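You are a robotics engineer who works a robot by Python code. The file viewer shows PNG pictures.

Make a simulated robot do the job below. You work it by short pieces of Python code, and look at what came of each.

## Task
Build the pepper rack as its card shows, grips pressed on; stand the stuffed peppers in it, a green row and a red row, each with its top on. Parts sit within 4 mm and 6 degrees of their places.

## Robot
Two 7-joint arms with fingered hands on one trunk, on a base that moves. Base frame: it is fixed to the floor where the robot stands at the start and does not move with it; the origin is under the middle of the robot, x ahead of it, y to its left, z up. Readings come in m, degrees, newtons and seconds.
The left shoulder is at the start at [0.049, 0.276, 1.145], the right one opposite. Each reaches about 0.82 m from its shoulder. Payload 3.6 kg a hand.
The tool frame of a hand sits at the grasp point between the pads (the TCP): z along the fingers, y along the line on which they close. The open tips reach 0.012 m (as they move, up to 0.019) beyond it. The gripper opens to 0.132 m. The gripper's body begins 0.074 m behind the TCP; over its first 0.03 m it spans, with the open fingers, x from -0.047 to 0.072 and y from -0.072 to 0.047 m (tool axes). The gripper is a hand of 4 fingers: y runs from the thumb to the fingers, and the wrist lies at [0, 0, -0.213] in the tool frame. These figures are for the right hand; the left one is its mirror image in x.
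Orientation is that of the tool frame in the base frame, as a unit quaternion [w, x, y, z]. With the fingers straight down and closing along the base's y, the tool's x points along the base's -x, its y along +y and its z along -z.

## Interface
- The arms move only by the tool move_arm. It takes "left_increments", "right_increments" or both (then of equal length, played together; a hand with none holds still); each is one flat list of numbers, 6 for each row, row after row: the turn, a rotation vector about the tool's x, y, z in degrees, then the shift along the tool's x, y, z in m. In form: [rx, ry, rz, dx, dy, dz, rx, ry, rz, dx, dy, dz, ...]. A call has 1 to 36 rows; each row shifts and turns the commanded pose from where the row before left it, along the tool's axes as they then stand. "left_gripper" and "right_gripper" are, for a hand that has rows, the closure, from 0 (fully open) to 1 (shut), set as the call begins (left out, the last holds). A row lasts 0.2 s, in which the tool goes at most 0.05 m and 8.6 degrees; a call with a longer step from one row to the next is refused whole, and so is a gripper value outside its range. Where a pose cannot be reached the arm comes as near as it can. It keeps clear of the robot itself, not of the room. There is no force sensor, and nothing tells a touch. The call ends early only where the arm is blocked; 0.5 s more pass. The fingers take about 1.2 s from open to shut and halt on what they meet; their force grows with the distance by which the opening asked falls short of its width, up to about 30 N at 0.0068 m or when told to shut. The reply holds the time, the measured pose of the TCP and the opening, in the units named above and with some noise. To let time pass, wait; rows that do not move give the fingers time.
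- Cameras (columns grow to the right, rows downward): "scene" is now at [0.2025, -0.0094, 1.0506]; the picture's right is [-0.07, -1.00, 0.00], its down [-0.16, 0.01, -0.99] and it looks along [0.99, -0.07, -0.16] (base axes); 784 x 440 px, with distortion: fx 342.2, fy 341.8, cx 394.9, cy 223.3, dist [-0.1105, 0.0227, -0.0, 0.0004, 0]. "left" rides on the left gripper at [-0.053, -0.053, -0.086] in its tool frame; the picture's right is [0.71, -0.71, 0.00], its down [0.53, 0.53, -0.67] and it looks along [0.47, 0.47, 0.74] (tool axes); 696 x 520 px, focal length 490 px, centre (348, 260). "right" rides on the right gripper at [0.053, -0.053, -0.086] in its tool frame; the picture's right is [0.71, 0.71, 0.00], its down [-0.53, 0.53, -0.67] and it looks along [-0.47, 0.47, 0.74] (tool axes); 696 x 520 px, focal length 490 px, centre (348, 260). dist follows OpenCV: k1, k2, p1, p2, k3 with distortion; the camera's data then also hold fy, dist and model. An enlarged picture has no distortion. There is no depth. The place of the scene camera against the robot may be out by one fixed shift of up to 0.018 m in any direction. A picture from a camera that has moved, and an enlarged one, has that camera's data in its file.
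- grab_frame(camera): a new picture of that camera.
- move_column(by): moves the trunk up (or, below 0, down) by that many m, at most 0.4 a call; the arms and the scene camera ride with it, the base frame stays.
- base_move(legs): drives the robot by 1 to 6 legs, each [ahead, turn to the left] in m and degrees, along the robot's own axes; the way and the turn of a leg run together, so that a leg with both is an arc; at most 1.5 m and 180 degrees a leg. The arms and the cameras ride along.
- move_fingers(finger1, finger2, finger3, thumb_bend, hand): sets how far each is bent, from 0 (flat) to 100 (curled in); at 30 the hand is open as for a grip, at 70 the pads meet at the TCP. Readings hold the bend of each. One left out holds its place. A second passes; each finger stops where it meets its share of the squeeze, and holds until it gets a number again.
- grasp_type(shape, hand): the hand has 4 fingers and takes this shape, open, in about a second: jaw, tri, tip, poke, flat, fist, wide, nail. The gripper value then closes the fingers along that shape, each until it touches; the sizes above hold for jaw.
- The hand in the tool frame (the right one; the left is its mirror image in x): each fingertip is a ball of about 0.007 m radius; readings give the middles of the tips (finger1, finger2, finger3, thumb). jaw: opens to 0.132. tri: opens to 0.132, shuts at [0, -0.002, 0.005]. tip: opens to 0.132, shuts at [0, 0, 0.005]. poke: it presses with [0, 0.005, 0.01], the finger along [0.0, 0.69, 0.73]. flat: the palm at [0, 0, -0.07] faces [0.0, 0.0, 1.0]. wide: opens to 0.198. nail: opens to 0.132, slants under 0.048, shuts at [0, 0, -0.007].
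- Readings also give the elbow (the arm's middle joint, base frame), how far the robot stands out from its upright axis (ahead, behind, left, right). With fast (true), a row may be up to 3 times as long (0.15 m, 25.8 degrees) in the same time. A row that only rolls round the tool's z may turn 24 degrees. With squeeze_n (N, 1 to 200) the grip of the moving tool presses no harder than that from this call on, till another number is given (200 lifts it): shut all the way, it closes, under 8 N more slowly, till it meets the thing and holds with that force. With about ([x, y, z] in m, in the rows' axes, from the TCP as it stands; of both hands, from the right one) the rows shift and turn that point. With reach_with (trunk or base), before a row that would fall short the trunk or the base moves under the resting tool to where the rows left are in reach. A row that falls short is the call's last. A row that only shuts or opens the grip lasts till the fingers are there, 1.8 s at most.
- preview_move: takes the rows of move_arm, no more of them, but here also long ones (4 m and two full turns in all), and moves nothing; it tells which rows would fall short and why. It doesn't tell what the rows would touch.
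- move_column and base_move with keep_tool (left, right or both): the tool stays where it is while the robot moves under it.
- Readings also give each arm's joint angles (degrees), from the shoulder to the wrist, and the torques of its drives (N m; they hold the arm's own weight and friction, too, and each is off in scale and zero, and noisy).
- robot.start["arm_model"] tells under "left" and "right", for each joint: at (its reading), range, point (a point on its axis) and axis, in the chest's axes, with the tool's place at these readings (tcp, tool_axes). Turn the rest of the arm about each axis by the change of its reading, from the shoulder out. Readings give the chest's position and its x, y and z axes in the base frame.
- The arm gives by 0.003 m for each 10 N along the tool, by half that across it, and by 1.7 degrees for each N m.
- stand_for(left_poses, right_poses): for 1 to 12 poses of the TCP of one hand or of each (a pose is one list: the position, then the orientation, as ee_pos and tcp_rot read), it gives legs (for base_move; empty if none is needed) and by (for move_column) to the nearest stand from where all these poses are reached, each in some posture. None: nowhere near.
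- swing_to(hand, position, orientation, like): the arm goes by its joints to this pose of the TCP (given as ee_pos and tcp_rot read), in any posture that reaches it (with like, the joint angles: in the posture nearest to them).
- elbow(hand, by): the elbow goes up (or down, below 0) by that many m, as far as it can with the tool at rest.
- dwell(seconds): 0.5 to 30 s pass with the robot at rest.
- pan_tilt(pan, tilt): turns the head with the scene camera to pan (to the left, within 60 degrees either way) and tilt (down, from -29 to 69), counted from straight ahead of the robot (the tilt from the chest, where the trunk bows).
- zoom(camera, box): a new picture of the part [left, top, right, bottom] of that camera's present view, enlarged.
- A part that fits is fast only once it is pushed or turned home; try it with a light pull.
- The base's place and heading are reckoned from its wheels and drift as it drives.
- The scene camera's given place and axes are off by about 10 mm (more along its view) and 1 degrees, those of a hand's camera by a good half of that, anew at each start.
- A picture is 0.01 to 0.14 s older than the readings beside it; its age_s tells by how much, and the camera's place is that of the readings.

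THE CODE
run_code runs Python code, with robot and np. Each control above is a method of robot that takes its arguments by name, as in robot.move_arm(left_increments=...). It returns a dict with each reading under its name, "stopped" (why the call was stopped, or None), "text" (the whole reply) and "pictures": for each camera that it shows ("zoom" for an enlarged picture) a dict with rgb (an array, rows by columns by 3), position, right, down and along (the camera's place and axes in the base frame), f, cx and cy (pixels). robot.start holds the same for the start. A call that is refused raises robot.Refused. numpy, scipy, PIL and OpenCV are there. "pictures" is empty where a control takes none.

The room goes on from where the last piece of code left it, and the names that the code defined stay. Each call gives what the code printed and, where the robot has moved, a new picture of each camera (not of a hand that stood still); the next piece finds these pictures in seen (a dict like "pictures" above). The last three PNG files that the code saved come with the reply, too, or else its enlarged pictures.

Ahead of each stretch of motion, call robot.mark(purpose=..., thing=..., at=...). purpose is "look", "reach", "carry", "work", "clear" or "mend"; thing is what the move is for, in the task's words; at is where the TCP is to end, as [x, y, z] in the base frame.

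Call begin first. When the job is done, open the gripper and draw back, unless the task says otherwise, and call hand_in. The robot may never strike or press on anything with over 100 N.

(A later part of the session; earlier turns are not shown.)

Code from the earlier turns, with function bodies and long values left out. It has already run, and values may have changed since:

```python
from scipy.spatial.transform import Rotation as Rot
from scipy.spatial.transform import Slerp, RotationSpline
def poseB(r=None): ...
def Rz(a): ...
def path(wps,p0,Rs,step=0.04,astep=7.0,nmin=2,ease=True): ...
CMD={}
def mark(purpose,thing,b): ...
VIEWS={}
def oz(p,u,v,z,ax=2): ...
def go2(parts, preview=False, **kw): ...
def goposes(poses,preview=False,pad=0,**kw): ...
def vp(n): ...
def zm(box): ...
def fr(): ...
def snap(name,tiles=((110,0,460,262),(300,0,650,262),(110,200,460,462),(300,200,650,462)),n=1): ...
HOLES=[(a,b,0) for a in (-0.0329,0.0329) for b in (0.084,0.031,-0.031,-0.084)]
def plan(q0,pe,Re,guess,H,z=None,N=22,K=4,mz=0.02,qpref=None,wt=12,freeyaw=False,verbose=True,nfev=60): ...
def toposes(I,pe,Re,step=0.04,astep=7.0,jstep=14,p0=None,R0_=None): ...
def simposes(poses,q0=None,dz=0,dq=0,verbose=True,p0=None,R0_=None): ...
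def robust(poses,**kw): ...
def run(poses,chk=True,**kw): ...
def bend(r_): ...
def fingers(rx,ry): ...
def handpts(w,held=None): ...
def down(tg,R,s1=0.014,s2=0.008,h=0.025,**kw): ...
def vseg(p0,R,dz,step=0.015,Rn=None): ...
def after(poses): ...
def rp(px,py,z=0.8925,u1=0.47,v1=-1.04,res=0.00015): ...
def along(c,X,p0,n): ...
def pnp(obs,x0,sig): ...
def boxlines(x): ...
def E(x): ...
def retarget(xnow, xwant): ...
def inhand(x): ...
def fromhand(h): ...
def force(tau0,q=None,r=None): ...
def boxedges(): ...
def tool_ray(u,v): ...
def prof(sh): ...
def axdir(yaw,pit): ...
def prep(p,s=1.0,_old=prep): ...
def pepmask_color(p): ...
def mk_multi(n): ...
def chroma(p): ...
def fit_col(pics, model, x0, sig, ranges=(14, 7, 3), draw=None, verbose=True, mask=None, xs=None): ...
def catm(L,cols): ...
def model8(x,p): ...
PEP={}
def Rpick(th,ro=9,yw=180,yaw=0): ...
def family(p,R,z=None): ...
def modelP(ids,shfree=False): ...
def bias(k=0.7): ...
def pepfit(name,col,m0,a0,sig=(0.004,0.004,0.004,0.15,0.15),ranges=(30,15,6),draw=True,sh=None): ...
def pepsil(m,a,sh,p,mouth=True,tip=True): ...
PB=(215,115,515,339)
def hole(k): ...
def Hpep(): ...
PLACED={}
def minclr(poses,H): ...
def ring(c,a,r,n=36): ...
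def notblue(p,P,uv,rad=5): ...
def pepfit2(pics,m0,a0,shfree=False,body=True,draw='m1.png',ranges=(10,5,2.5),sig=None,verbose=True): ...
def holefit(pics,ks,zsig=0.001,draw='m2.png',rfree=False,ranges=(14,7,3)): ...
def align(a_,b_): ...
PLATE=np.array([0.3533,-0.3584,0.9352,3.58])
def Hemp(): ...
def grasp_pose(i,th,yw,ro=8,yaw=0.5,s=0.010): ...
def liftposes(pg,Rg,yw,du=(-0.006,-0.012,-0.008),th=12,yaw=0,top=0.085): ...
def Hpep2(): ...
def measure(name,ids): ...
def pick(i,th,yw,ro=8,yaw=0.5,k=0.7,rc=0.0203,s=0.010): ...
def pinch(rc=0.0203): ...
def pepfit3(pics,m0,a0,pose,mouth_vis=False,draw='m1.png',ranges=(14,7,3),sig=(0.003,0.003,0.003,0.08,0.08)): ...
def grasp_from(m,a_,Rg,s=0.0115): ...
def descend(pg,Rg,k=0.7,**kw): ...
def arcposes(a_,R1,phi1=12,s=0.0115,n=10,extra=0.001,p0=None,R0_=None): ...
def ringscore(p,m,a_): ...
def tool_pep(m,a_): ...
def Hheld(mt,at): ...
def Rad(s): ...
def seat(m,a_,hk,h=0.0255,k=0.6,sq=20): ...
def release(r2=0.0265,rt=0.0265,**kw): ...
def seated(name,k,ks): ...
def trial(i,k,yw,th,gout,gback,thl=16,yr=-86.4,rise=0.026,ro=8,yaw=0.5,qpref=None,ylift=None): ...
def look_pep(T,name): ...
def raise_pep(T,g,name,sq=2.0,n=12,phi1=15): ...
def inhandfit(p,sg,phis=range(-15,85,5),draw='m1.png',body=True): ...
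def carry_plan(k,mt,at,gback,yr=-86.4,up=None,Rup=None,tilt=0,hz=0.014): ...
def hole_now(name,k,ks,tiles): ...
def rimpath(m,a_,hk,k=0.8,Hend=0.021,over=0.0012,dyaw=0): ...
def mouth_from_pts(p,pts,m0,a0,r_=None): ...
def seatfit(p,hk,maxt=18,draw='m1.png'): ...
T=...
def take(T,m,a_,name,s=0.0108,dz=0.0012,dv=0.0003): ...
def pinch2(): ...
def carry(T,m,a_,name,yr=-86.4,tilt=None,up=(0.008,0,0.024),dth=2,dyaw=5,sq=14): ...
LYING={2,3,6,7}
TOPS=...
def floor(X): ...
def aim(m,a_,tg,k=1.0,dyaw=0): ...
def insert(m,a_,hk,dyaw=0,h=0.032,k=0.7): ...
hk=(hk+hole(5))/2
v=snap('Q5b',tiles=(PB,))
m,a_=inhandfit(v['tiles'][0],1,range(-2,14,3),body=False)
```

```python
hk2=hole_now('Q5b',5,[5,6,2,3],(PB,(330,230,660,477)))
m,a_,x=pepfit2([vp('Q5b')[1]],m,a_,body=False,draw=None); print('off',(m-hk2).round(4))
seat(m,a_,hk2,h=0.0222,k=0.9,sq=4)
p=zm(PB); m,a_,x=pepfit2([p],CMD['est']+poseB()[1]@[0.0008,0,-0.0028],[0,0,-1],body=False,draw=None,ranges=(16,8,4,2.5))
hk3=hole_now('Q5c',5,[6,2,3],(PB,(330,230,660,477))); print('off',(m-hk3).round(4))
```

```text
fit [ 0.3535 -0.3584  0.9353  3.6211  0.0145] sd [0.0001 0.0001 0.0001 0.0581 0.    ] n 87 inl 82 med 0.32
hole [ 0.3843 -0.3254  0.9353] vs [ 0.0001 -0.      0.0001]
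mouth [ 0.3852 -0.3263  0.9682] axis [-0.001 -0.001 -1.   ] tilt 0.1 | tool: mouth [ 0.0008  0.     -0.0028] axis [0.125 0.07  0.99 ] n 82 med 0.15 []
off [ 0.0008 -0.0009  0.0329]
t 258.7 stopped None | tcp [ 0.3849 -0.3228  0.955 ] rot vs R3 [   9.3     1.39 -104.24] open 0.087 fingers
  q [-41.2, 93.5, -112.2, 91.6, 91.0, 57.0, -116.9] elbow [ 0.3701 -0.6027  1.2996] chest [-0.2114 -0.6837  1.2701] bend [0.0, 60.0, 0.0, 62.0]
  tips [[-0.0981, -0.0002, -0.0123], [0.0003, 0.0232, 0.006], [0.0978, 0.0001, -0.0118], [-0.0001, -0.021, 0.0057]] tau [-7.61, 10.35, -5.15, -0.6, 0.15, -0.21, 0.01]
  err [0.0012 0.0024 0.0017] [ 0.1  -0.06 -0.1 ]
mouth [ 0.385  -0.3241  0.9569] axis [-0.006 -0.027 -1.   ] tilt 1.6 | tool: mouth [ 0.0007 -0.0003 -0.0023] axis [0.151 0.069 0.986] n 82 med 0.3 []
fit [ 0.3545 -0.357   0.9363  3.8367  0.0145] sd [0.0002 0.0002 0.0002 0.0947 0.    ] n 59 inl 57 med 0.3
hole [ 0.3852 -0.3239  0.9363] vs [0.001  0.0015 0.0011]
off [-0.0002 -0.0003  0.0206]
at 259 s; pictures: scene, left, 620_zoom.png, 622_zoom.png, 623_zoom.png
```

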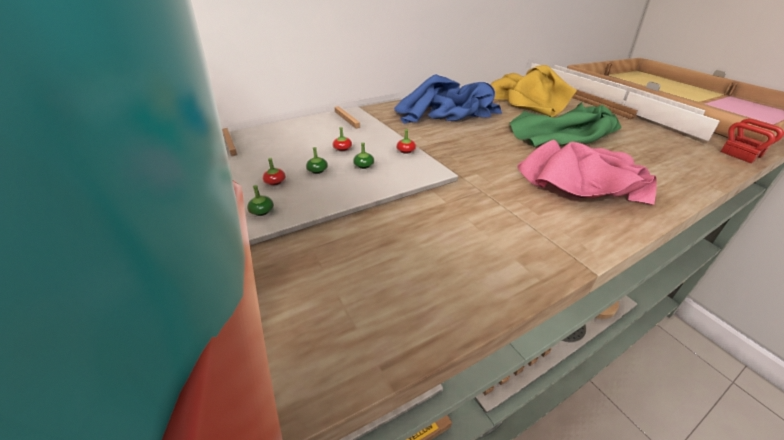

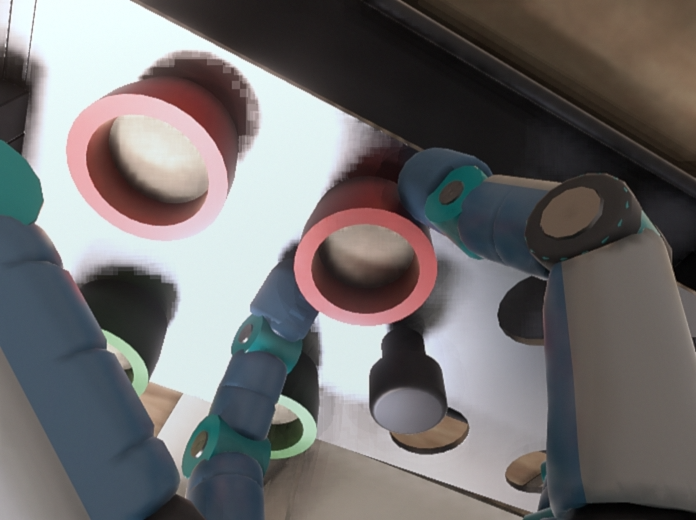

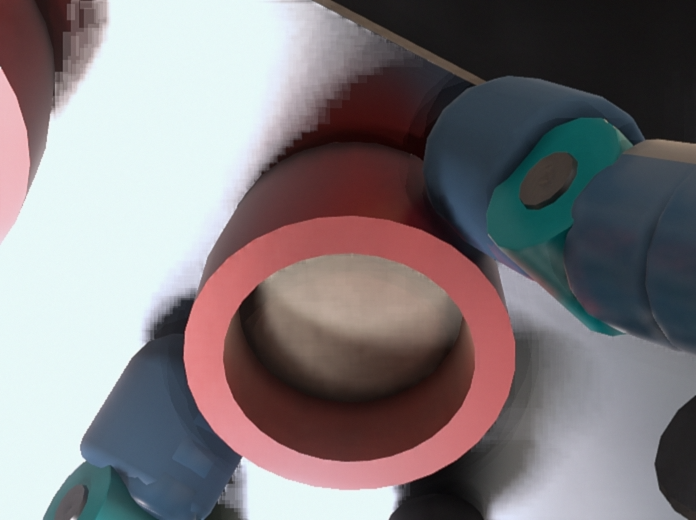

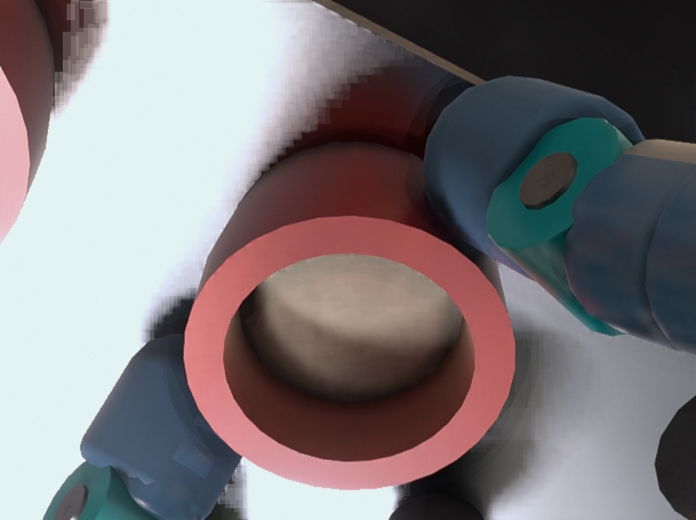

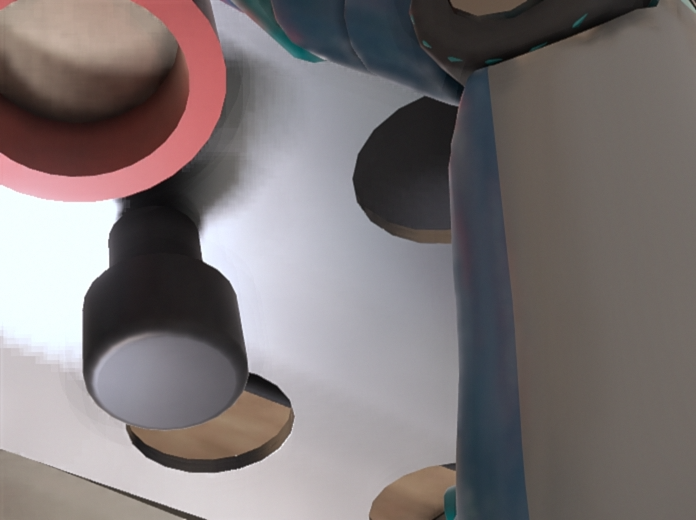

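```python
mark('clear','red pepper',CMD['p']+[0,0,0.026])
release(0.0265,0.0265)
hk3=hole_now('Q5d',5,[6,2,3],(PB,(330,230,660,477))); m,a_=seatfit(vp('Q5d')[1],hk3,9); PLACED[5]=0.958
```

```text
t 259.9 stopped None | tcp [ 0.3846 -0.3226  0.9555] rot vs R3 [   9.3     1.39 -104.24] open 0.0886 fingers
  q [-41.2, 93.5, -112.2, 91.6, 91.0, 57.0, -116.9] elbow [ 0.3701 -0.6027  1.2996] chest [-0.2115 -0.6838  1.2701] bend [0.0, 58.0, 0.0, 58.0]
  tips [[-0.0981, -0.0002, -0.0123], [0.0004, 0.0261, 0.0078], [0.0978, 0.0001, -0.0118], [-0.0005, -0.027, 0.0047]] tau [-6.87, 9.94, -5.13, -1.12, 0.17, -0.14, 0.05]
fit [ 0.3545 -0.357   0.9364  3.7686  0.0146] sd [0.0001 0.0001 0.0001 0.0813 0.    ] n 70 inl 69 med 0.23
hole [ 0.3853 -0.3239  0.9364] vs [0.0011 0.0015 0.0012]
SEAT tilt 1.2 [-0.    -0.021 -1.   ] mouth-hole [-0.0004 -0.0004  0.0204] score 2.88
at 260 s; pictures: scene, m1.png
```

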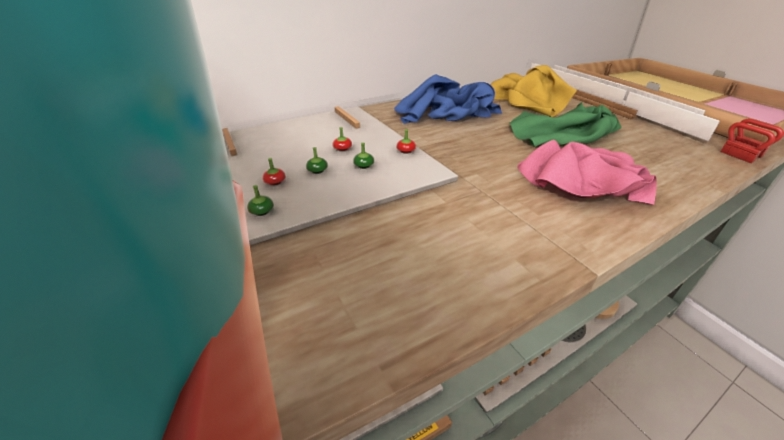

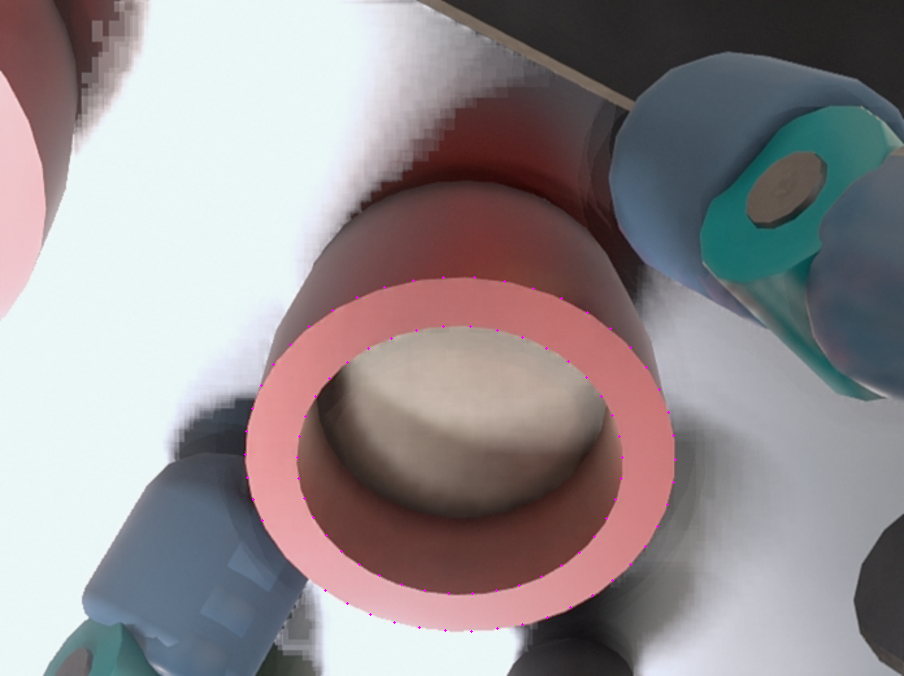

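```python
for nm,uvs in (('P4g',[(302,462),(372,472)]),('P4j',[(304,470),(377,482)]),('P4c',[(395,511)])):
    print(nm,[oz(VIEWS[nm]['full'],*uv,0.906).round(4) for uv in uvs])
LYING={3,6,7}
T=trial(2,6,180,9,[[-25,110,-110,100,70,50,-120],[-10,115,-85,102,28,28,-120]],[[-20,130,-95,112,40,40,-110],[-35,105,-120,100,80,60,-75]],thl=16,ro=8,yaw=1.5,yr=-70)
Rg,pg=T['Rg'],T['pg']; print('f1',pg+Rg@[-0.098,0,-0.0123],'f3',pg+Rg@[0.098,0,-0.012],'thumb',pg+Rg@[0,-0.027,0.005])
```

```text
P4g [array([ 0.4625, -0.7408,  0.906 ]), array([ 0.5109, -0.7275,  0.906 ])]
P4j [array([ 0.4609, -0.7389,  0.906 ]), array([ 0.5092, -0.7256,  0.906 ])]
P4c [array([ 0.4616, -0.7401,  0.906 ])]
plan end [ -21.  120.  -75.  105.   35.   27. -122.] {'hor': 0.113, 'zc': 0.013, 'card': 0.096, 'hcard': 0.235, 'wall': 0.071, 'shelf': 0.052, 'mar': 22.372, 'tilt': 12.029, 'sv': 0.054, 'len': 0.397, 'err': 0.0, 'cost': 7.084}
  sim n 35 [-25. 128. -69. 111.  19.  32. -98.] mar 19 dq 7 err 0.0001 clr [0.093 0.099 0.042]
  sim n 35 [-27. 128. -67. 111.  20.  32. -99.] mar 19 dq 7 err 0.0001 clr [0.098 0.099 0.041]
  sim n 35 [-23. 129. -71. 112.  18.  32. -97.] mar 18 dq 8 err 0.0001 clr [0.088 0.099 0.043]
 at grasp [ -20.  114.  -73.  103.   32.   22. -120.] ok True clr [-0.005  0.004  0.015  0.017  0.026  0.057  0.053  0.021  0.019  0.039  0.055  0.07   0.064  0.055  0.049  0.041  0.026  0.013]
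plan end [ -36.  106. -118.   98.   76.   63.  -73.] {'hor': 0.138, 'zc': 0.012, 'card': 0.103, 'hcard': 0.187, 'wall': 0.074, 'shelf': 0.04, 'mar': 18.325, 'tilt': 16.008, 'sv': 0.069, 'len': 0.344, 'err': 0.0, 'cost': 6.04}
  sim n 52 [ -35.  106. -119.   98.   76.   63.  -73.] mar 18 dq 7 err 0.0001 clr [0.093 0.099 0.04 ]
  sim n 52 [ -38.  106. -115.   98.   76.   62.  -73.] mar 19 dq 7 err 0.0001 clr [0.098 0.099 0.039]
  sim n 52 [ -32.  107. -123.   98.   76.   64.  -73.] mar 18 dq 8 err 0.0001 clr [0.088 0.099 0.041]
 ok True clr [0.019 0.02  0.021 0.024 0.027 0.03  0.035 0.04  0.047 0.042 0.029 0.018 0.019 0.02  0.027 0.018 0.012]
f1 [ 0.5166 -0.7015  0.8852] f3 [ 0.323  -0.7066  0.9156] thumb [ 0.4185 -0.7332  0.8874]
at 260 s; pictures: none, as the robot has not moved
```

```python
TOPS['rD']=(0.4617,-0.740); TOPS['gD']=(0.510,-0.7265)
T=trial(2,6,180,8,[[-25,110,-110,100,70,50,-120],[-10,115,-85,102,28,28,-120]],[[-20,130,-95,112,40,40,-110],[-35,105,-120,100,80,60,-75]],thl=16,ro=8,yaw=3.5,yr=-70)
mark('reach','red pepper',T['pg']); run(T['out'],squeeze_n=40)
m,a_=look_pep(T,'P2')
```

```text
plan end [ -23.  120.  -74.  107.   40.   26. -124.] {'hor': 0.193, 'zc': 0.013, 'card': 0.096, 'hcard': 0.221, 'wall': 0.079, 'shelf': 0.052, 'mar': 22.599, 'tilt': 11.305, 'sv': 0.053, 'len': 0.396, 'err': 0.0, 'cost': 7.036}
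  sim n 33 [-28. 128. -67. 111.  23.  33. -99.] mar 19 dq 5 err 0.0001 clr [0.093 0.105 0.043]
  sim n 33 [ -30.  128.  -65.  111.   24.   32. -100.] mar 19 dq 5 err 0.0001 clr [0.098 0.105 0.042]
  sim n 33 [-26. 129. -69. 112.  22.  33. -99.] mar 18 dq 6 err 0.0001 clr [0.088 0.105 0.044]
 at grasp [ -22.  114.  -71.  104.   37.   21. -122.] ok True clr [-0.005  0.004  0.015  0.018  0.019  0.027  0.053  0.051  0.023  0.019  0.042  0.063  0.054  0.045  0.03   0.013]
plan end [ -39.  106. -115.   99.   76.   63.  -73.] {'hor': 0.123, 'zc': 0.012, 'card': 0.104, 'hcard': 0.188, 'wall': 0.074, 'shelf': 0.04, 'mar': 17.708, 'tilt': 16.008, 'sv': 0.069, 'len': 0.344, 'err': 0.0, 'cost': 5.903}
  sim n 50 [ -38.  106. -116.   99.   76.   63.  -73.] mar 18 dq 5 err 0.0001 clr [0.093 0.105 0.04 ]
  sim n 50 [ -41.  106. -112.   99.   76.   62.  -73.] mar 18 dq 5 err 0.0001 clr [0.098 0.105 0.039]
  sim n 50 [ -36.  107. -119.   99.   75.   64.  -73.] mar 17 dq 6 err 0.0001 clr [0.088 0.105 0.041]
 ok True clr [0.019 0.02  0.022 0.025 0.028 0.032 0.037 0.043 0.049 0.04  0.026 0.017 0.02  0.02  0.027 0.018 0.012]
t 263.6 stopped None | tcp [ 0.4226 -0.6992  0.9225] rot vs R3 [ -11.85  -12.72 -175.08] open 0.0886 fingers
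  q [-22.5, 121.1, -74.8, 106.9, 40.6, 26.9, -125.1] elbow [ 0.3538 -0.7089  1.4033] chest [-0.2116 -0.684   1.2701] bend [0.0, 58.0, 0.0, 58.0]
  tips [[-0.0981, -0.0002, -0.0123], [-0.0007, 0.0262, 0.0056], [0.0978, 0.0001, -0.0118], [-0.0005, -0.027, 0.0047]] tau [0.78, 11.59, -0.7, -1.77, 0.06, -0.05, 0.1]
  err [ 0.0001  0.0013 -0.0014] [-0.07 -0.02  0.03]
mouth [ 0.4274 -0.706   0.8849] axis [-0.99  -0.004 -0.143] tilt 81.8 | tool: mouth [-0.0096 -0.0015  0.0374] axis [0.959 0.096 0.268] n 75 med 0.44 sd [0.0001 0.0001 0.0003 0.0034 0.0015]
mouth [ 0.4273 -0.7059  0.8848] axis [-0.989 -0.005 -0.147] | tool: mouth [-0.0095 -0.0014  0.0376] axis [0.958 0.095 0.272] pinch s 0.0005 axis off [-0.009  -0.0014  0.0322] n 131 med 0.21
use [ 0.4274 -0.706   0.8849] yaw 0.3
at 264 s; pictures: scene, left, m1.png
```

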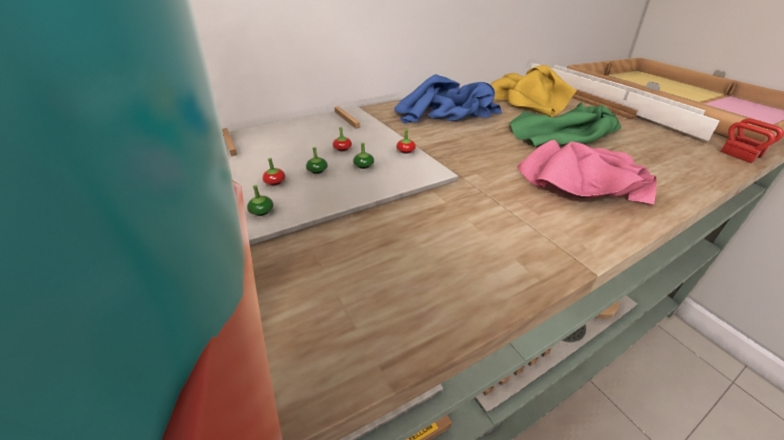

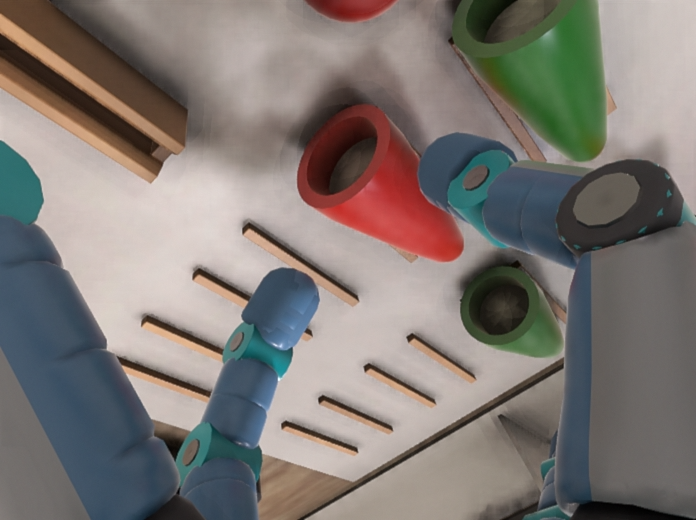

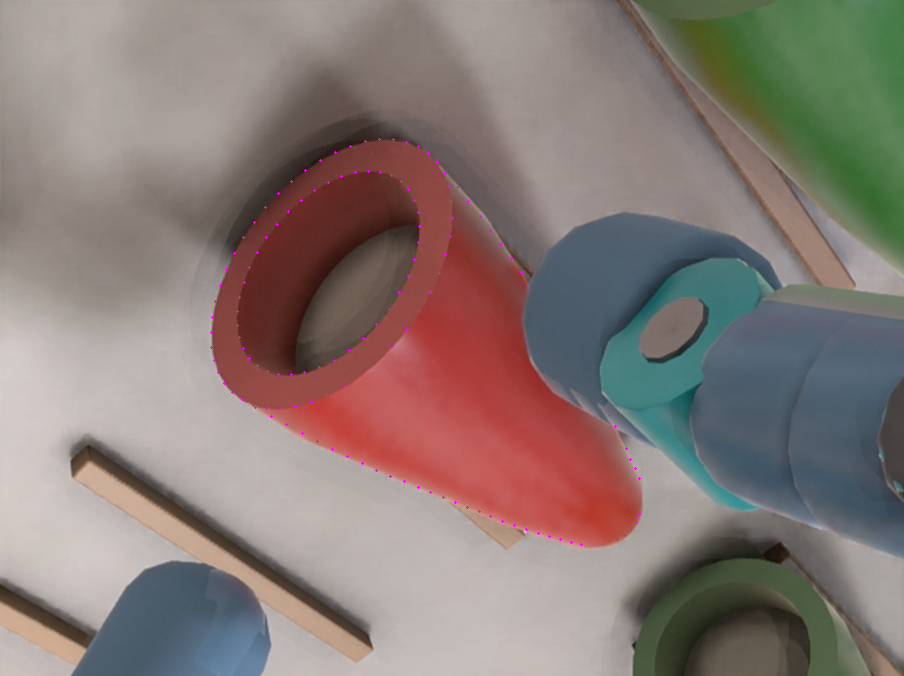

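```python
def descend(pg,Rg,k=0.7,**kw):
    tg=pg-(0.3*bias(1)+0.7*np.array([0.0018,0.0008,0.0008])); d=np.linalg.norm(tg-CMD['p'])
    parts=[([(tg-0.018*Rg[:,2],Rg)],0.012,4)] if d>0.026 else []
    go2(parts+[([(tg,Rg)],0.007,4)],**kw); fr(); print('landed off by',(CMD['est']-pg).round(4))
g=take(T,m,a_,'P2b',dz=0.002)
if g is not None: m,a_=raise_pep(T,g,'P2c',phi1=15)
```

```text
t 264.8 stopped None | tcp [ 0.4173 -0.7044  0.8909] rot vs R3 [ -11.83  -12.7  -174.72] open 0.0886 fingers
  q [-21.6, 115.9, -72.7, 105.4, 39.2, 22.3, -124.3] elbow [ 0.3652 -0.6976  1.3803] chest [-0.2114 -0.684   1.2701] bend [0.0, 58.0, 0.0, 58.0]
  tips [[-0.0981, -0.0002, -0.0123], [-0.0007, 0.0262, 0.0056], [0.0978, 0.0001, -0.0118], [-0.0005, -0.027, 0.0047]] tau [1.1, 11.65, -0.45, -1.73, 0.1, -0.04, 0.03]
  err [0.0012 0.0014 0.0004] [-0.05  0.01  0.39]
landed off by [-0.0008  0.0005  0.0007]
mouth [ 0.4278 -0.7053  0.8849] axis [-0.99  -0.006 -0.144] | tool: mouth [-0.0119 -0.001   0.005 ] axis [0.958 0.1   0.269] pinch s 0.0116 axis off [-0.0008  0.0002  0.0027] n 137 med 0.29
s 0.0116 axis - pinch [ 0.0004 -0.0003 -0.0027] y 0.0002
not closing
at 265 s; pictures: scene, left, 638_zoom.png
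```

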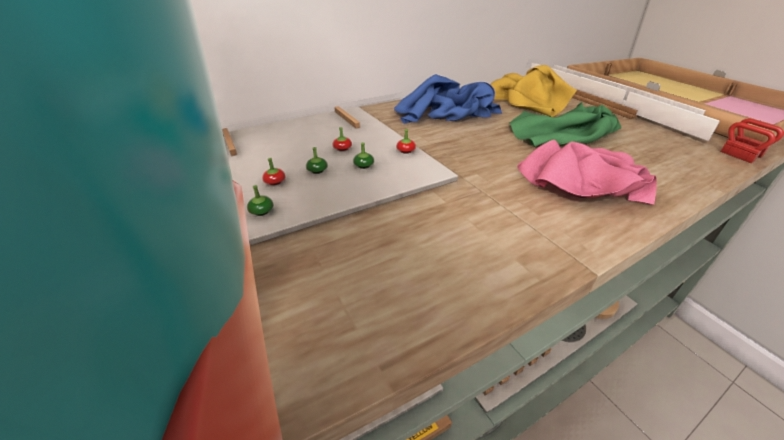

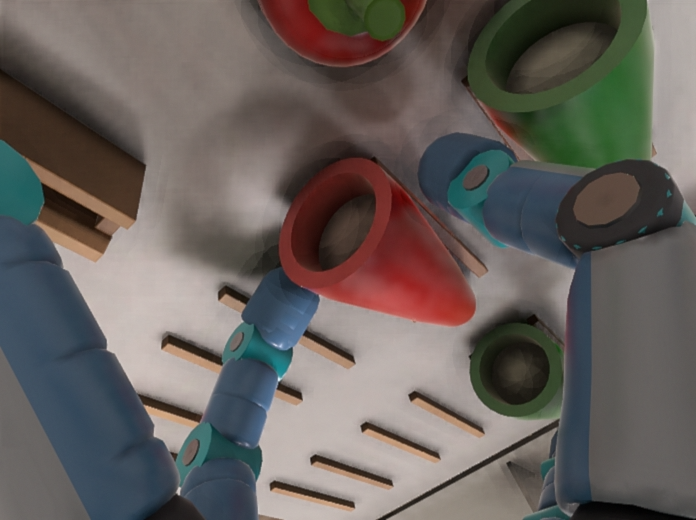

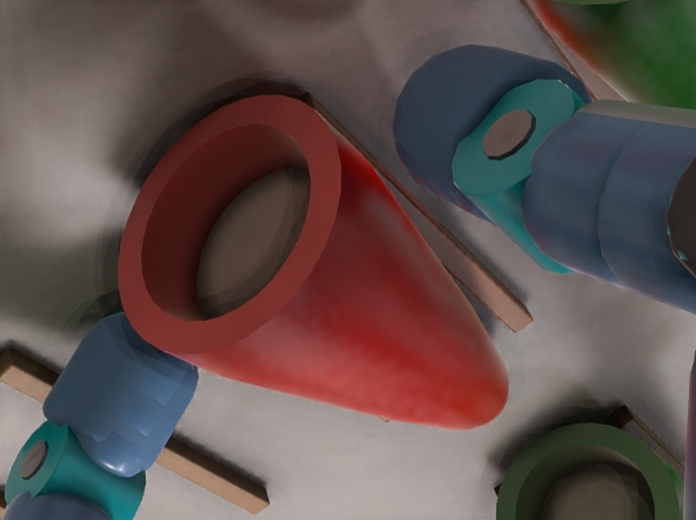

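```python
goposes([(CMD['p']+[0.0003,0,-0.0012],CMD['R'])])
p=zm((220,110,570,372)); m2,a2=pepfit3([p],T['g'][0],T['g'][1],poseB(),True,ranges=(10,5,3),draw=None)
pinch2(); m,a_=raise_pep(T,T['g'],'P2c',phi1=15)
```

```text
t 265.3 stopped None | tcp [ 0.4166 -0.7045  0.8912] rot vs R3 [ -11.62  -12.57 -174.74] open 0.0886 fingers
  q [-21.6, 115.7, -72.8, 105.3, 39.4, 22.1, -124.6] elbow [ 0.3666 -0.6986  1.3789] chest [-0.2114 -0.684   1.2701] bend [0.0, 58.0, 0.0, 58.0]
  tips [[-0.0981, -0.0002, -0.0123], [-0.0007, 0.0262, 0.0056], [0.0978, 0.0001, -0.0118], [-0.0005, -0.027, 0.0047]] tau [1.11, 11.2, -0.23, -1.72, 0.12, -0.03, 0.06]
  err [0.0002 0.0013 0.0019] [ 0.05 -0.12  0.39]
mouth [ 0.428  -0.7064  0.8856] axis [-0.989 -0.007 -0.146] | tool: mouth [-0.0117 -0.0021  0.0039] axis [0.958 0.098 0.269] pinch s 0.0118 axis off [-0.0003 -0.001   0.0016] n 135 med 0.34
t 266.6 stopped None | tcp [ 0.4164 -0.7047  0.8914] rot vs R3 [ -11.62  -12.57 -174.74] open 0.0868 fingers
  q [-21.6, 115.7, -72.8, 105.3, 39.4, 22.1, -124.6] elbow [ 0.3666 -0.6986  1.3789] chest [-0.2116 -0.6841  1.2701] bend [0.0, 60.0, 0.0, 62.0]
  tips [[-0.0981, -0.0002, -0.0123], [0.0, 0.0225, 0.0066], [0.0978, 0.0001, -0.0118], [-0.0005, -0.02, 0.0045]] tau [0.55, 11.04, -0.62, -1.77, 0.08, -0.09, 0.04]
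  sim n 12 [-30. 124. -62. 111.  17.  28. -99.] mar 23 dq 3 err 0.0001 clr [0.104 0.107 0.06 ]
  sim n 12 [-27. 122. -65. 111.  14.  27. -96.] mar 25 dq 4 err 0.0001 clr [0.107 0.107 0.059]
  sim n 12 [ -34.  125.  -60.  111.   21.   28. -102.] mar 22 dq 3 err 0.0001 clr [0.101 0.107 0.062]
t 269.3 stopped None | tcp [ 0.3776 -0.7055  0.936 ] rot vs R3 [ -24.08   -0.64 -175.01] open 0.0873 fingers
  q [-30.2, 125.2, -63.6, 111.3, 19.6, 28.6, -101.4] elbow [ 0.3481 -0.7279  1.4174] chest [-0.2115 -0.684   1.2701] bend [0.0, 60.0, 0.0, 62.0]
  tips [[-0.0981, -0.0002, -0.0123], [0.0, 0.023, 0.0072], [0.0978, 0.0001, -0.0118], [0.0007, -0.0203, 0.0063]] tau [1.23, 10.08, -0.5, -1.62, 0.03, 0.16, 0.07]
  err [0.0014 0.0006 0.0012] [ 0.07 -0.33 -0.13]
mouth [ 0.3821 -0.7046  0.9387] axis [-0.519  0.002 -0.855] | tool: mouth [-0.0038  0.0007 -0.0038] axis [0.268 0.032 0.963] pinch s 0.01 axis off [-0.0011  0.001   0.0003] n 120 med 0.32
  score 2.88 from plumb 31.3 in hand 15.5 tip [ 0.3443 -0.7045  0.8764]
at 269 s; pictures: scene, left, m1.png
```

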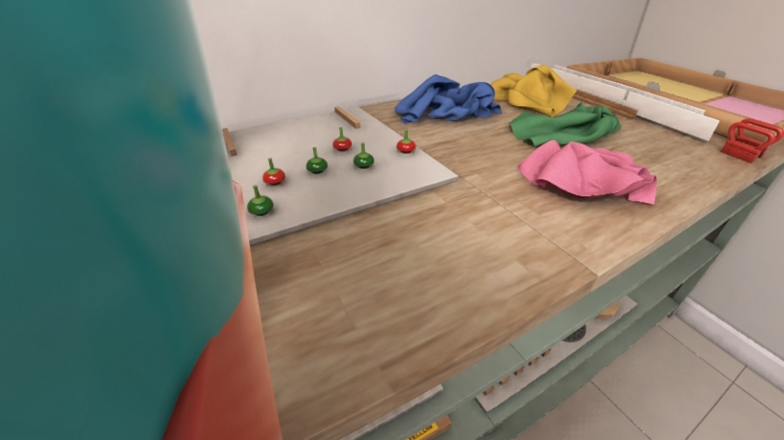

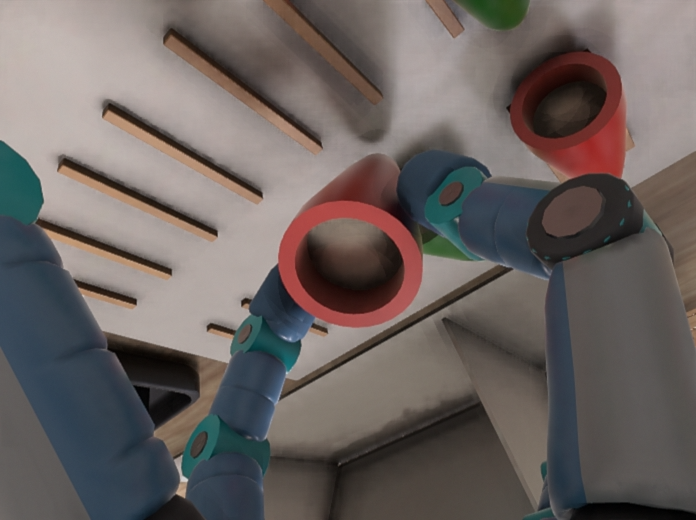

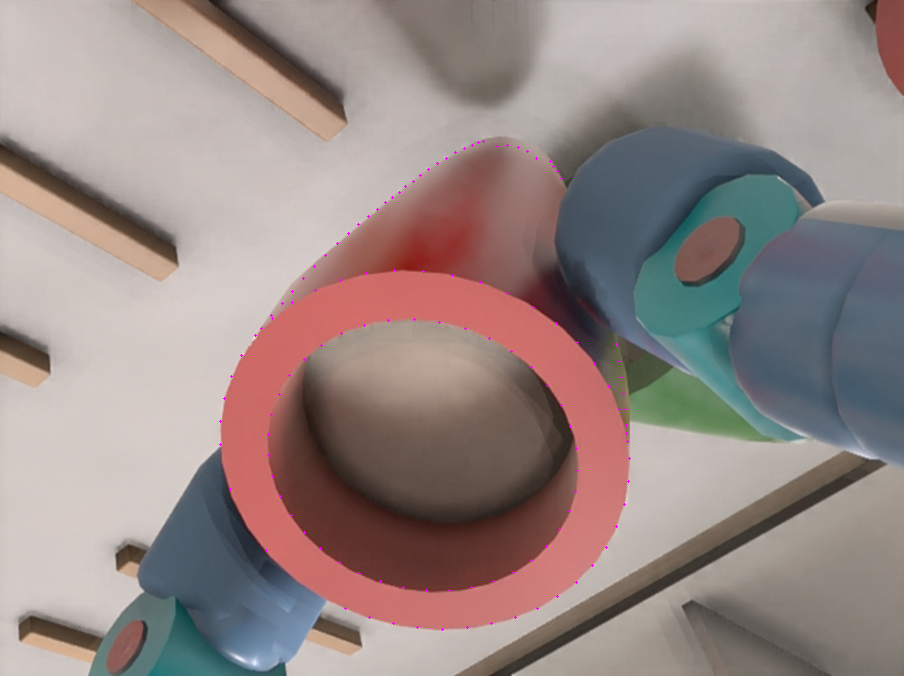

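```python
def lean_on(T,th,name,dz=0.022,du=0.004):
    R1=Rpick(th,0,T['yw'],T['yaw']); ps=path([(CMD['p']+[du*0.4,0,dz*0.6],Slerp([0,1],Rot.from_matrix([CMD['R'],R1]))(0.4).as_matrix()),(CMD['p']+[du,0,dz],R1)],CMD['p'],CMD['R'],0.008,2.6,ease=False)
    assert robust(ps); print(minclr(ps,Hemp())); run(ps); T['thl']=th
    v=snap(name,tiles=((200,105,520,344),)); return inhandfit(v['tiles'][0],T['sg'],range(-9,19,3))
m,a_=lean_on(T,28,'P2d')
```

```text
sim n 5 [-34. 122. -60. 100.  13.  48. -95.] mar 23 dq 5 err 0.0 clr [0.109 0.075 0.059]
  sim n 5 [-30. 121. -62. 100.  11.  47. -93.] mar 24 dq 5 err 0.0 clr [0.111 0.075 0.058]
  sim n 5 [-37. 123. -58. 100.  15.  48. -96.] mar 22 dq 5 err 0.0 clr [0.106 0.075 0.061]
[0.027 0.033 0.036 0.036 0.033]
t 270.8 stopped None | tcp [ 0.3811 -0.7039  0.9573] rot vs R3 [ -42.63   -1.47 -171.44] open 0.0873 fingers
  q [-32.5, 122.7, -62.1, 100.2, 13.4, 49.1, -95.8] elbow [ 0.3538 -0.7227  1.408 ] chest [-0.2115 -0.684   1.2701] bend [0.0, 60.0, 0.0, 62.0]
  tips [[-0.0981, -0.0002, -0.0123], [0.0, 0.023, 0.0072], [0.0978, 0.0001, -0.0118], [0.0007, -0.0203, 0.0063]] tau [1.03, 10.61, -0.34, -2.32, 0.0, 0.22, 0.11]
  err [0.0009 0.0023 0.0005] [-0.11 -0.08 -0.03]
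mouth [ 0.3846 -0.7033  0.9612] axis [-0.528 -0.003 -0.849] | tool: mouth [-0.0015  0.0011 -0.0048] axis [0.068 0.031 0.997] pinch s 0.0103 axis off [-0.0008  0.0014  0.    ] n 123 med 0.16
  score 2.88 from plumb 31.9 in hand 3.9 tip [ 0.3462 -0.7034  0.8994]
at 271 s; pictures: scene, left, m1.png
```

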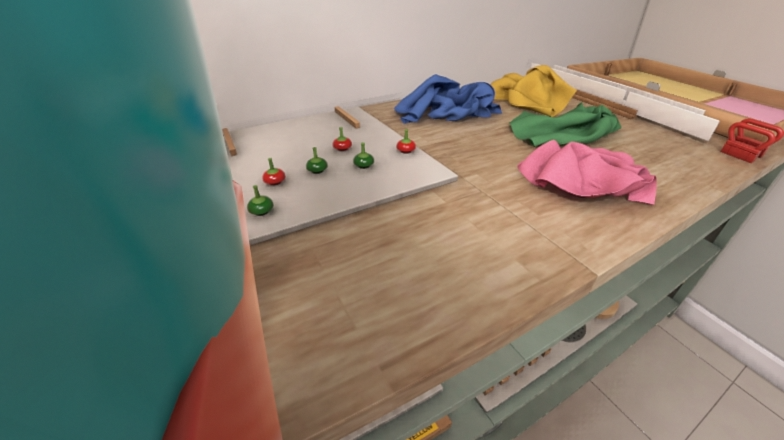

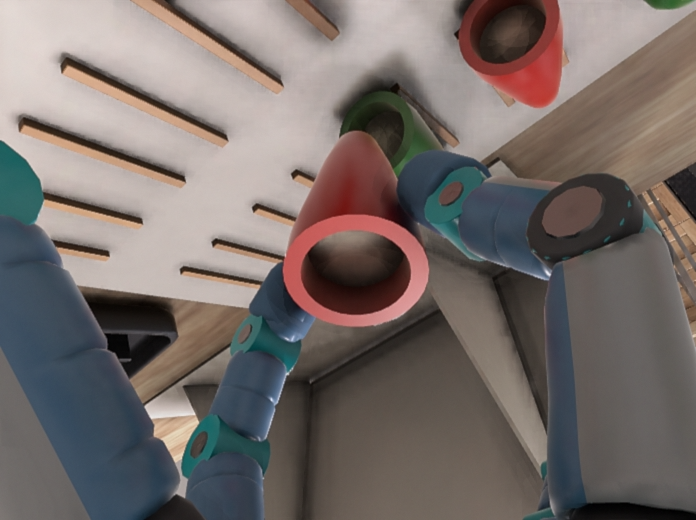

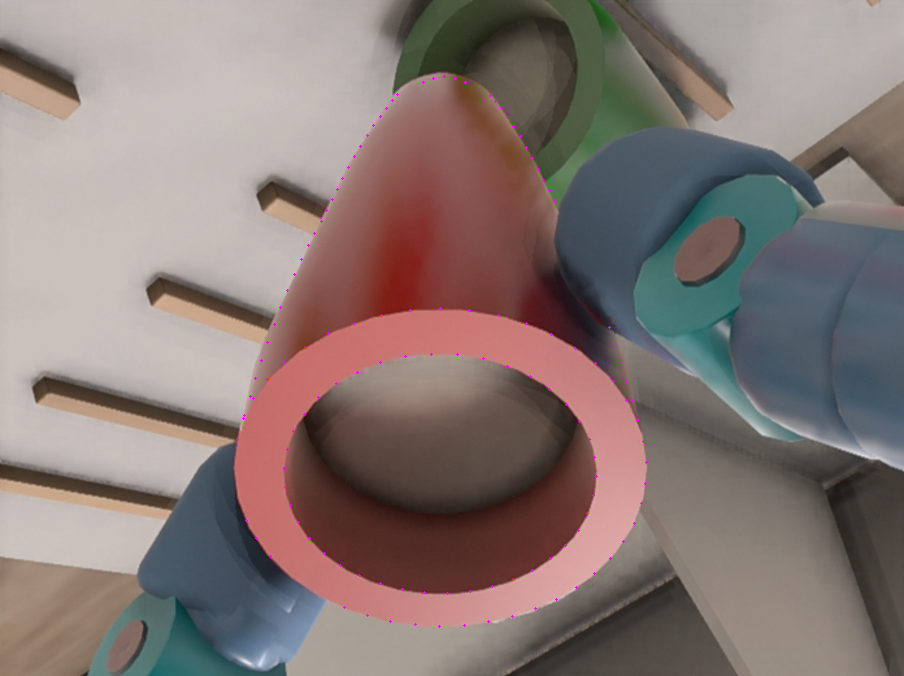

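```python
def carry(T,m,a_,name,yr=-86.4,tilt=None,up=(0.008,0,0.024),dth=2,dyaw=5,sq=14,slow=(0.0002,0.0006,0.002)):
    mt,at=tool_pep(m,a_); tl=-np.degrees(np.arctan2(at[0],at[2])) if tilt is None else tilt
    ps,ok=carry_plan(T['k'],mt,at,T['gback'],yr=yr,up=up,Rup=Rpick(T['thl']+dth,0,T['yw'],T['yaw']+T['sg']*dyaw),tilt=tl)
    n=len(slow); ps=[(CMD['p']+[0,0,z],CMD['R']) for z in slow]+ps
    if not(ok and minclr(ps,Hheld(mt,at))[n+2:].min()>0.006): print('not run'); return None,None
    run(ps,squeeze_n=sq); v=snap(name,tiles=((200,100,530,347),)); ph=T['sg']*np.degrees(np.arctan2(at[0],at[2]))
    return inhandfit(v['tiles'][0],T['sg'],np.arange(ph-9,ph+7,3))
m,a_=carry(T,m,a_,'Q2',yr=-69,up=(0.003,0.004,0.01),dth=-1,dyaw=2,slow=(0.002,))
```

```text
plan end [ -41.  109. -110.  101.   76.   55.  -72.] {'hor': 0.109, 'zc': 0.011, 'card': 0.106, 'hcard': 0.181, 'wall': 0.072, 'shelf': 0.04, 'mar': 16.348, 'tilt': 26.999, 'sv': 0.076, 'len': 0.339, 'err': 0.0, 'cost': 6.822}
  sim n 20 [ -40.  109. -111.  101.   76.   55.  -72.] mar 16 dq 5 err 0.0001 clr [0.105 0.075 0.04 ]
  sim n 20 [ -44.  109. -106.  101.   76.   55.  -72.] mar 17 dq 5 err 0.0001 clr [0.11  0.075 0.04 ]
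  sim n 20 [ -36.  109. -115.  101.   75.   56.  -72.] mar 16 dq 5 err 0.0001 clr [0.101 0.075 0.04 ]
 ok True axis at end [-0.  0. -1.] clr [0.01  0.018 0.022 0.03  0.032 0.034 0.037 0.041 0.044 0.048 0.053 0.057 0.061 0.046 0.029 0.02  0.02  0.028 0.017 0.011]
[[   0.383   -0.702    0.967  -32.     124.     -63.     101.      16.      48.     -97.   ]
 [   0.403   -0.661    0.977  -34.     129.     -70.     108.      28.      38.     -88.   ]
 [   0.417   -0.616    0.992  -35.     131.     -78.     111.      41.      35.     -81.   ]
 [   0.423   -0.575    1.006  -35.     129.     -87.     111.      52.      38.     -78.   ]
 [   0.424   -0.533    1.02   -35.     127.     -96.     110.      61.      44.     -77.   ]
 [   0.417   -0.489    1.033  -37.     123.    -103.     109.      67.      51.     -76.   ]
 [   0.407   -0.446    1.037  -39.     118.    -108.     106.      71.      55.     -74.   ]
 [   0.395   -0.402    1.023  -40.     111.    -110.     103.      74.      56.     -72.   ]]
t 275.5 stopped None | tcp [ 0.3904 -0.3875  1.0187] rot vs R3 [  4.04   2.18 -69.18] open 0.0874 fingers
  q [-40.3, 109.5, -111.8, 101.0, 75.0, 56.6, -71.3] elbow [ 0.3705 -0.6581  1.3671] chest [-0.212  -0.6839  1.2714] bend [0.0, 60.0, 0.0, 62.0]
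  tips [[-0.0981, -0.0002, -0.0123], [0.0, 0.023, 0.0072], [0.0978, 0.0001, -0.0118], [0.0002, -0.021, 0.0067]] tau [-5.17, 9.43, -5.11, -1.58, 0.17, -0.13, 0.01]
  err [0.0007 0.0004 0.0015] [ 0.02 -0.18 -0.16]
mouth [ 0.3889 -0.3855  1.023 ] axis [ 0.024 -0.077 -0.997] | tool: mouth [-0.0026  0.0004 -0.0039] axis [0.148 0.039 0.988] pinch s 0.0097 axis off [-0.0012  0.0007  0.0001] n 117 med 0.29
  score 2.85 from plumb 4.7 in hand 8.5 tip [ 0.3907 -0.3912  0.9505]
at 275 s; pictures: scene, left, m1.png
```

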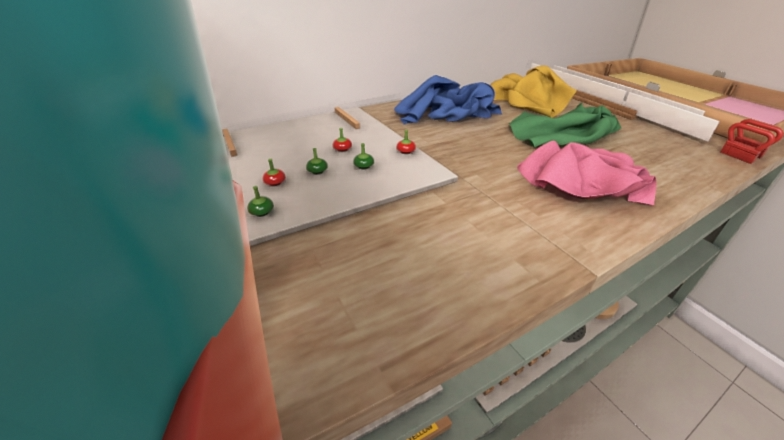

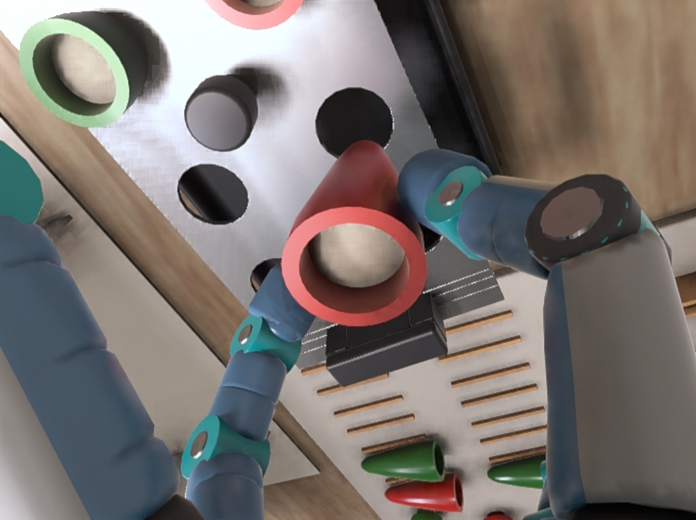

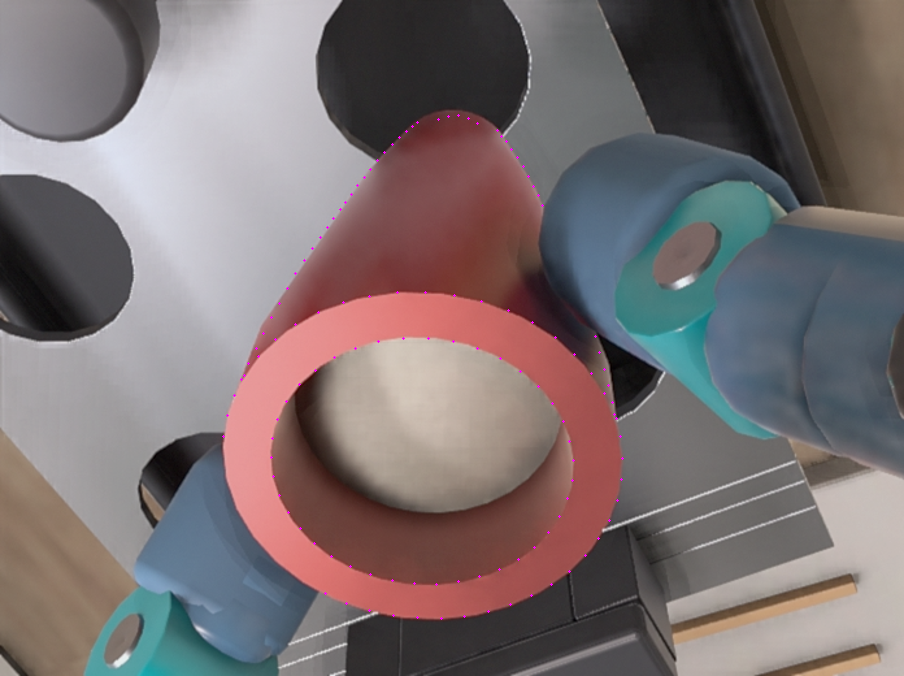

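```python
hk=hole_now('Q2',6,[6,2],(PB,(150,40,480,287))); hk=(hk+hole(6))/2
insert(m,a_,hk)
hk2=hole_now('Q2b',6,[6,2,3,7],(PB,(100,180,460,450),(300,200,660,470))); m,a_=inhandfit(vp('Q2b')[1],1,range(2,15,3),body=False); print('off',(m-hk2).round(4))
```

```text
fit [ 0.3529 -0.3579  0.9351  3.7437  0.0146] sd [0.0001 0.0001 0.0002 0.0672 0.    ] n 94 inl 94 med 0.16
hole [ 0.3877 -0.3867  0.9351] vs [-0.0003  0.0006 -0.0001]
  sim n 7 [ -35.  106. -107.  101.   77.   42.  -71.] mar 26 dq 3 err 0.0 clr [0.102 0.162 0.108]
  sim n 7 [ -38.  105. -103.  100.   77.   41.  -71.] mar 23 dq 3 err 0.0 clr [0.106 0.162 0.105]
  sim n 7 [ -32.  106. -111.  101.   77.   43.  -71.] mar 29 dq 3 err 0.0 clr [0.098 0.162 0.111]
t 277.2 stopped None | tcp [ 0.3885 -0.3888  0.964 ] rot vs R3 [  7.14   5.92 -69.06] open 0.0874 fingers
  q [-35.9, 106.2, -107.5, 100.5, 76.5, 43.7, -71.0] elbow [ 0.3718 -0.6495  1.3483] chest [-0.2119 -0.6837  1.2714] bend [0.0, 60.0, 0.0, 62.0]
  tips [[-0.0981, -0.0002, -0.0123], [0.0, 0.023, 0.0072], [0.0978, 0.0001, -0.0118], [0.0002, -0.021, 0.0067]] tau [-4.62, 10.12, -4.52, -1.67, 0.11, -0.28, 0.06]
  err [-0.0003  0.0002  0.0024] [-0.02 -0.32 -0.11]
fit [ 0.3528 -0.3583  0.9346  3.6369  0.0146] sd [0.0001 0.0001 0.0001 0.0412 0.    ] n 143 inl 140 med 0.21
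hole [ 0.3876 -0.3871  0.9346] vs [-0.0004  0.0002 -0.0006]
mouth [ 0.3873 -0.3873  0.9678] axis [ 0.009 -0.028 -1.   ] tilt 1.7 | tool: mouth [-0.0024  0.0007 -0.0041] axis [0.175 0.043 0.984] n 80 med 0.27 []
  score 2.86 from plumb 1.7 in hand 10.1 tip [ 0.3879 -0.3894  0.8951]
off [-0.0004 -0.0002  0.0332]
at 277 s; pictures: scene, left, m1.png
```

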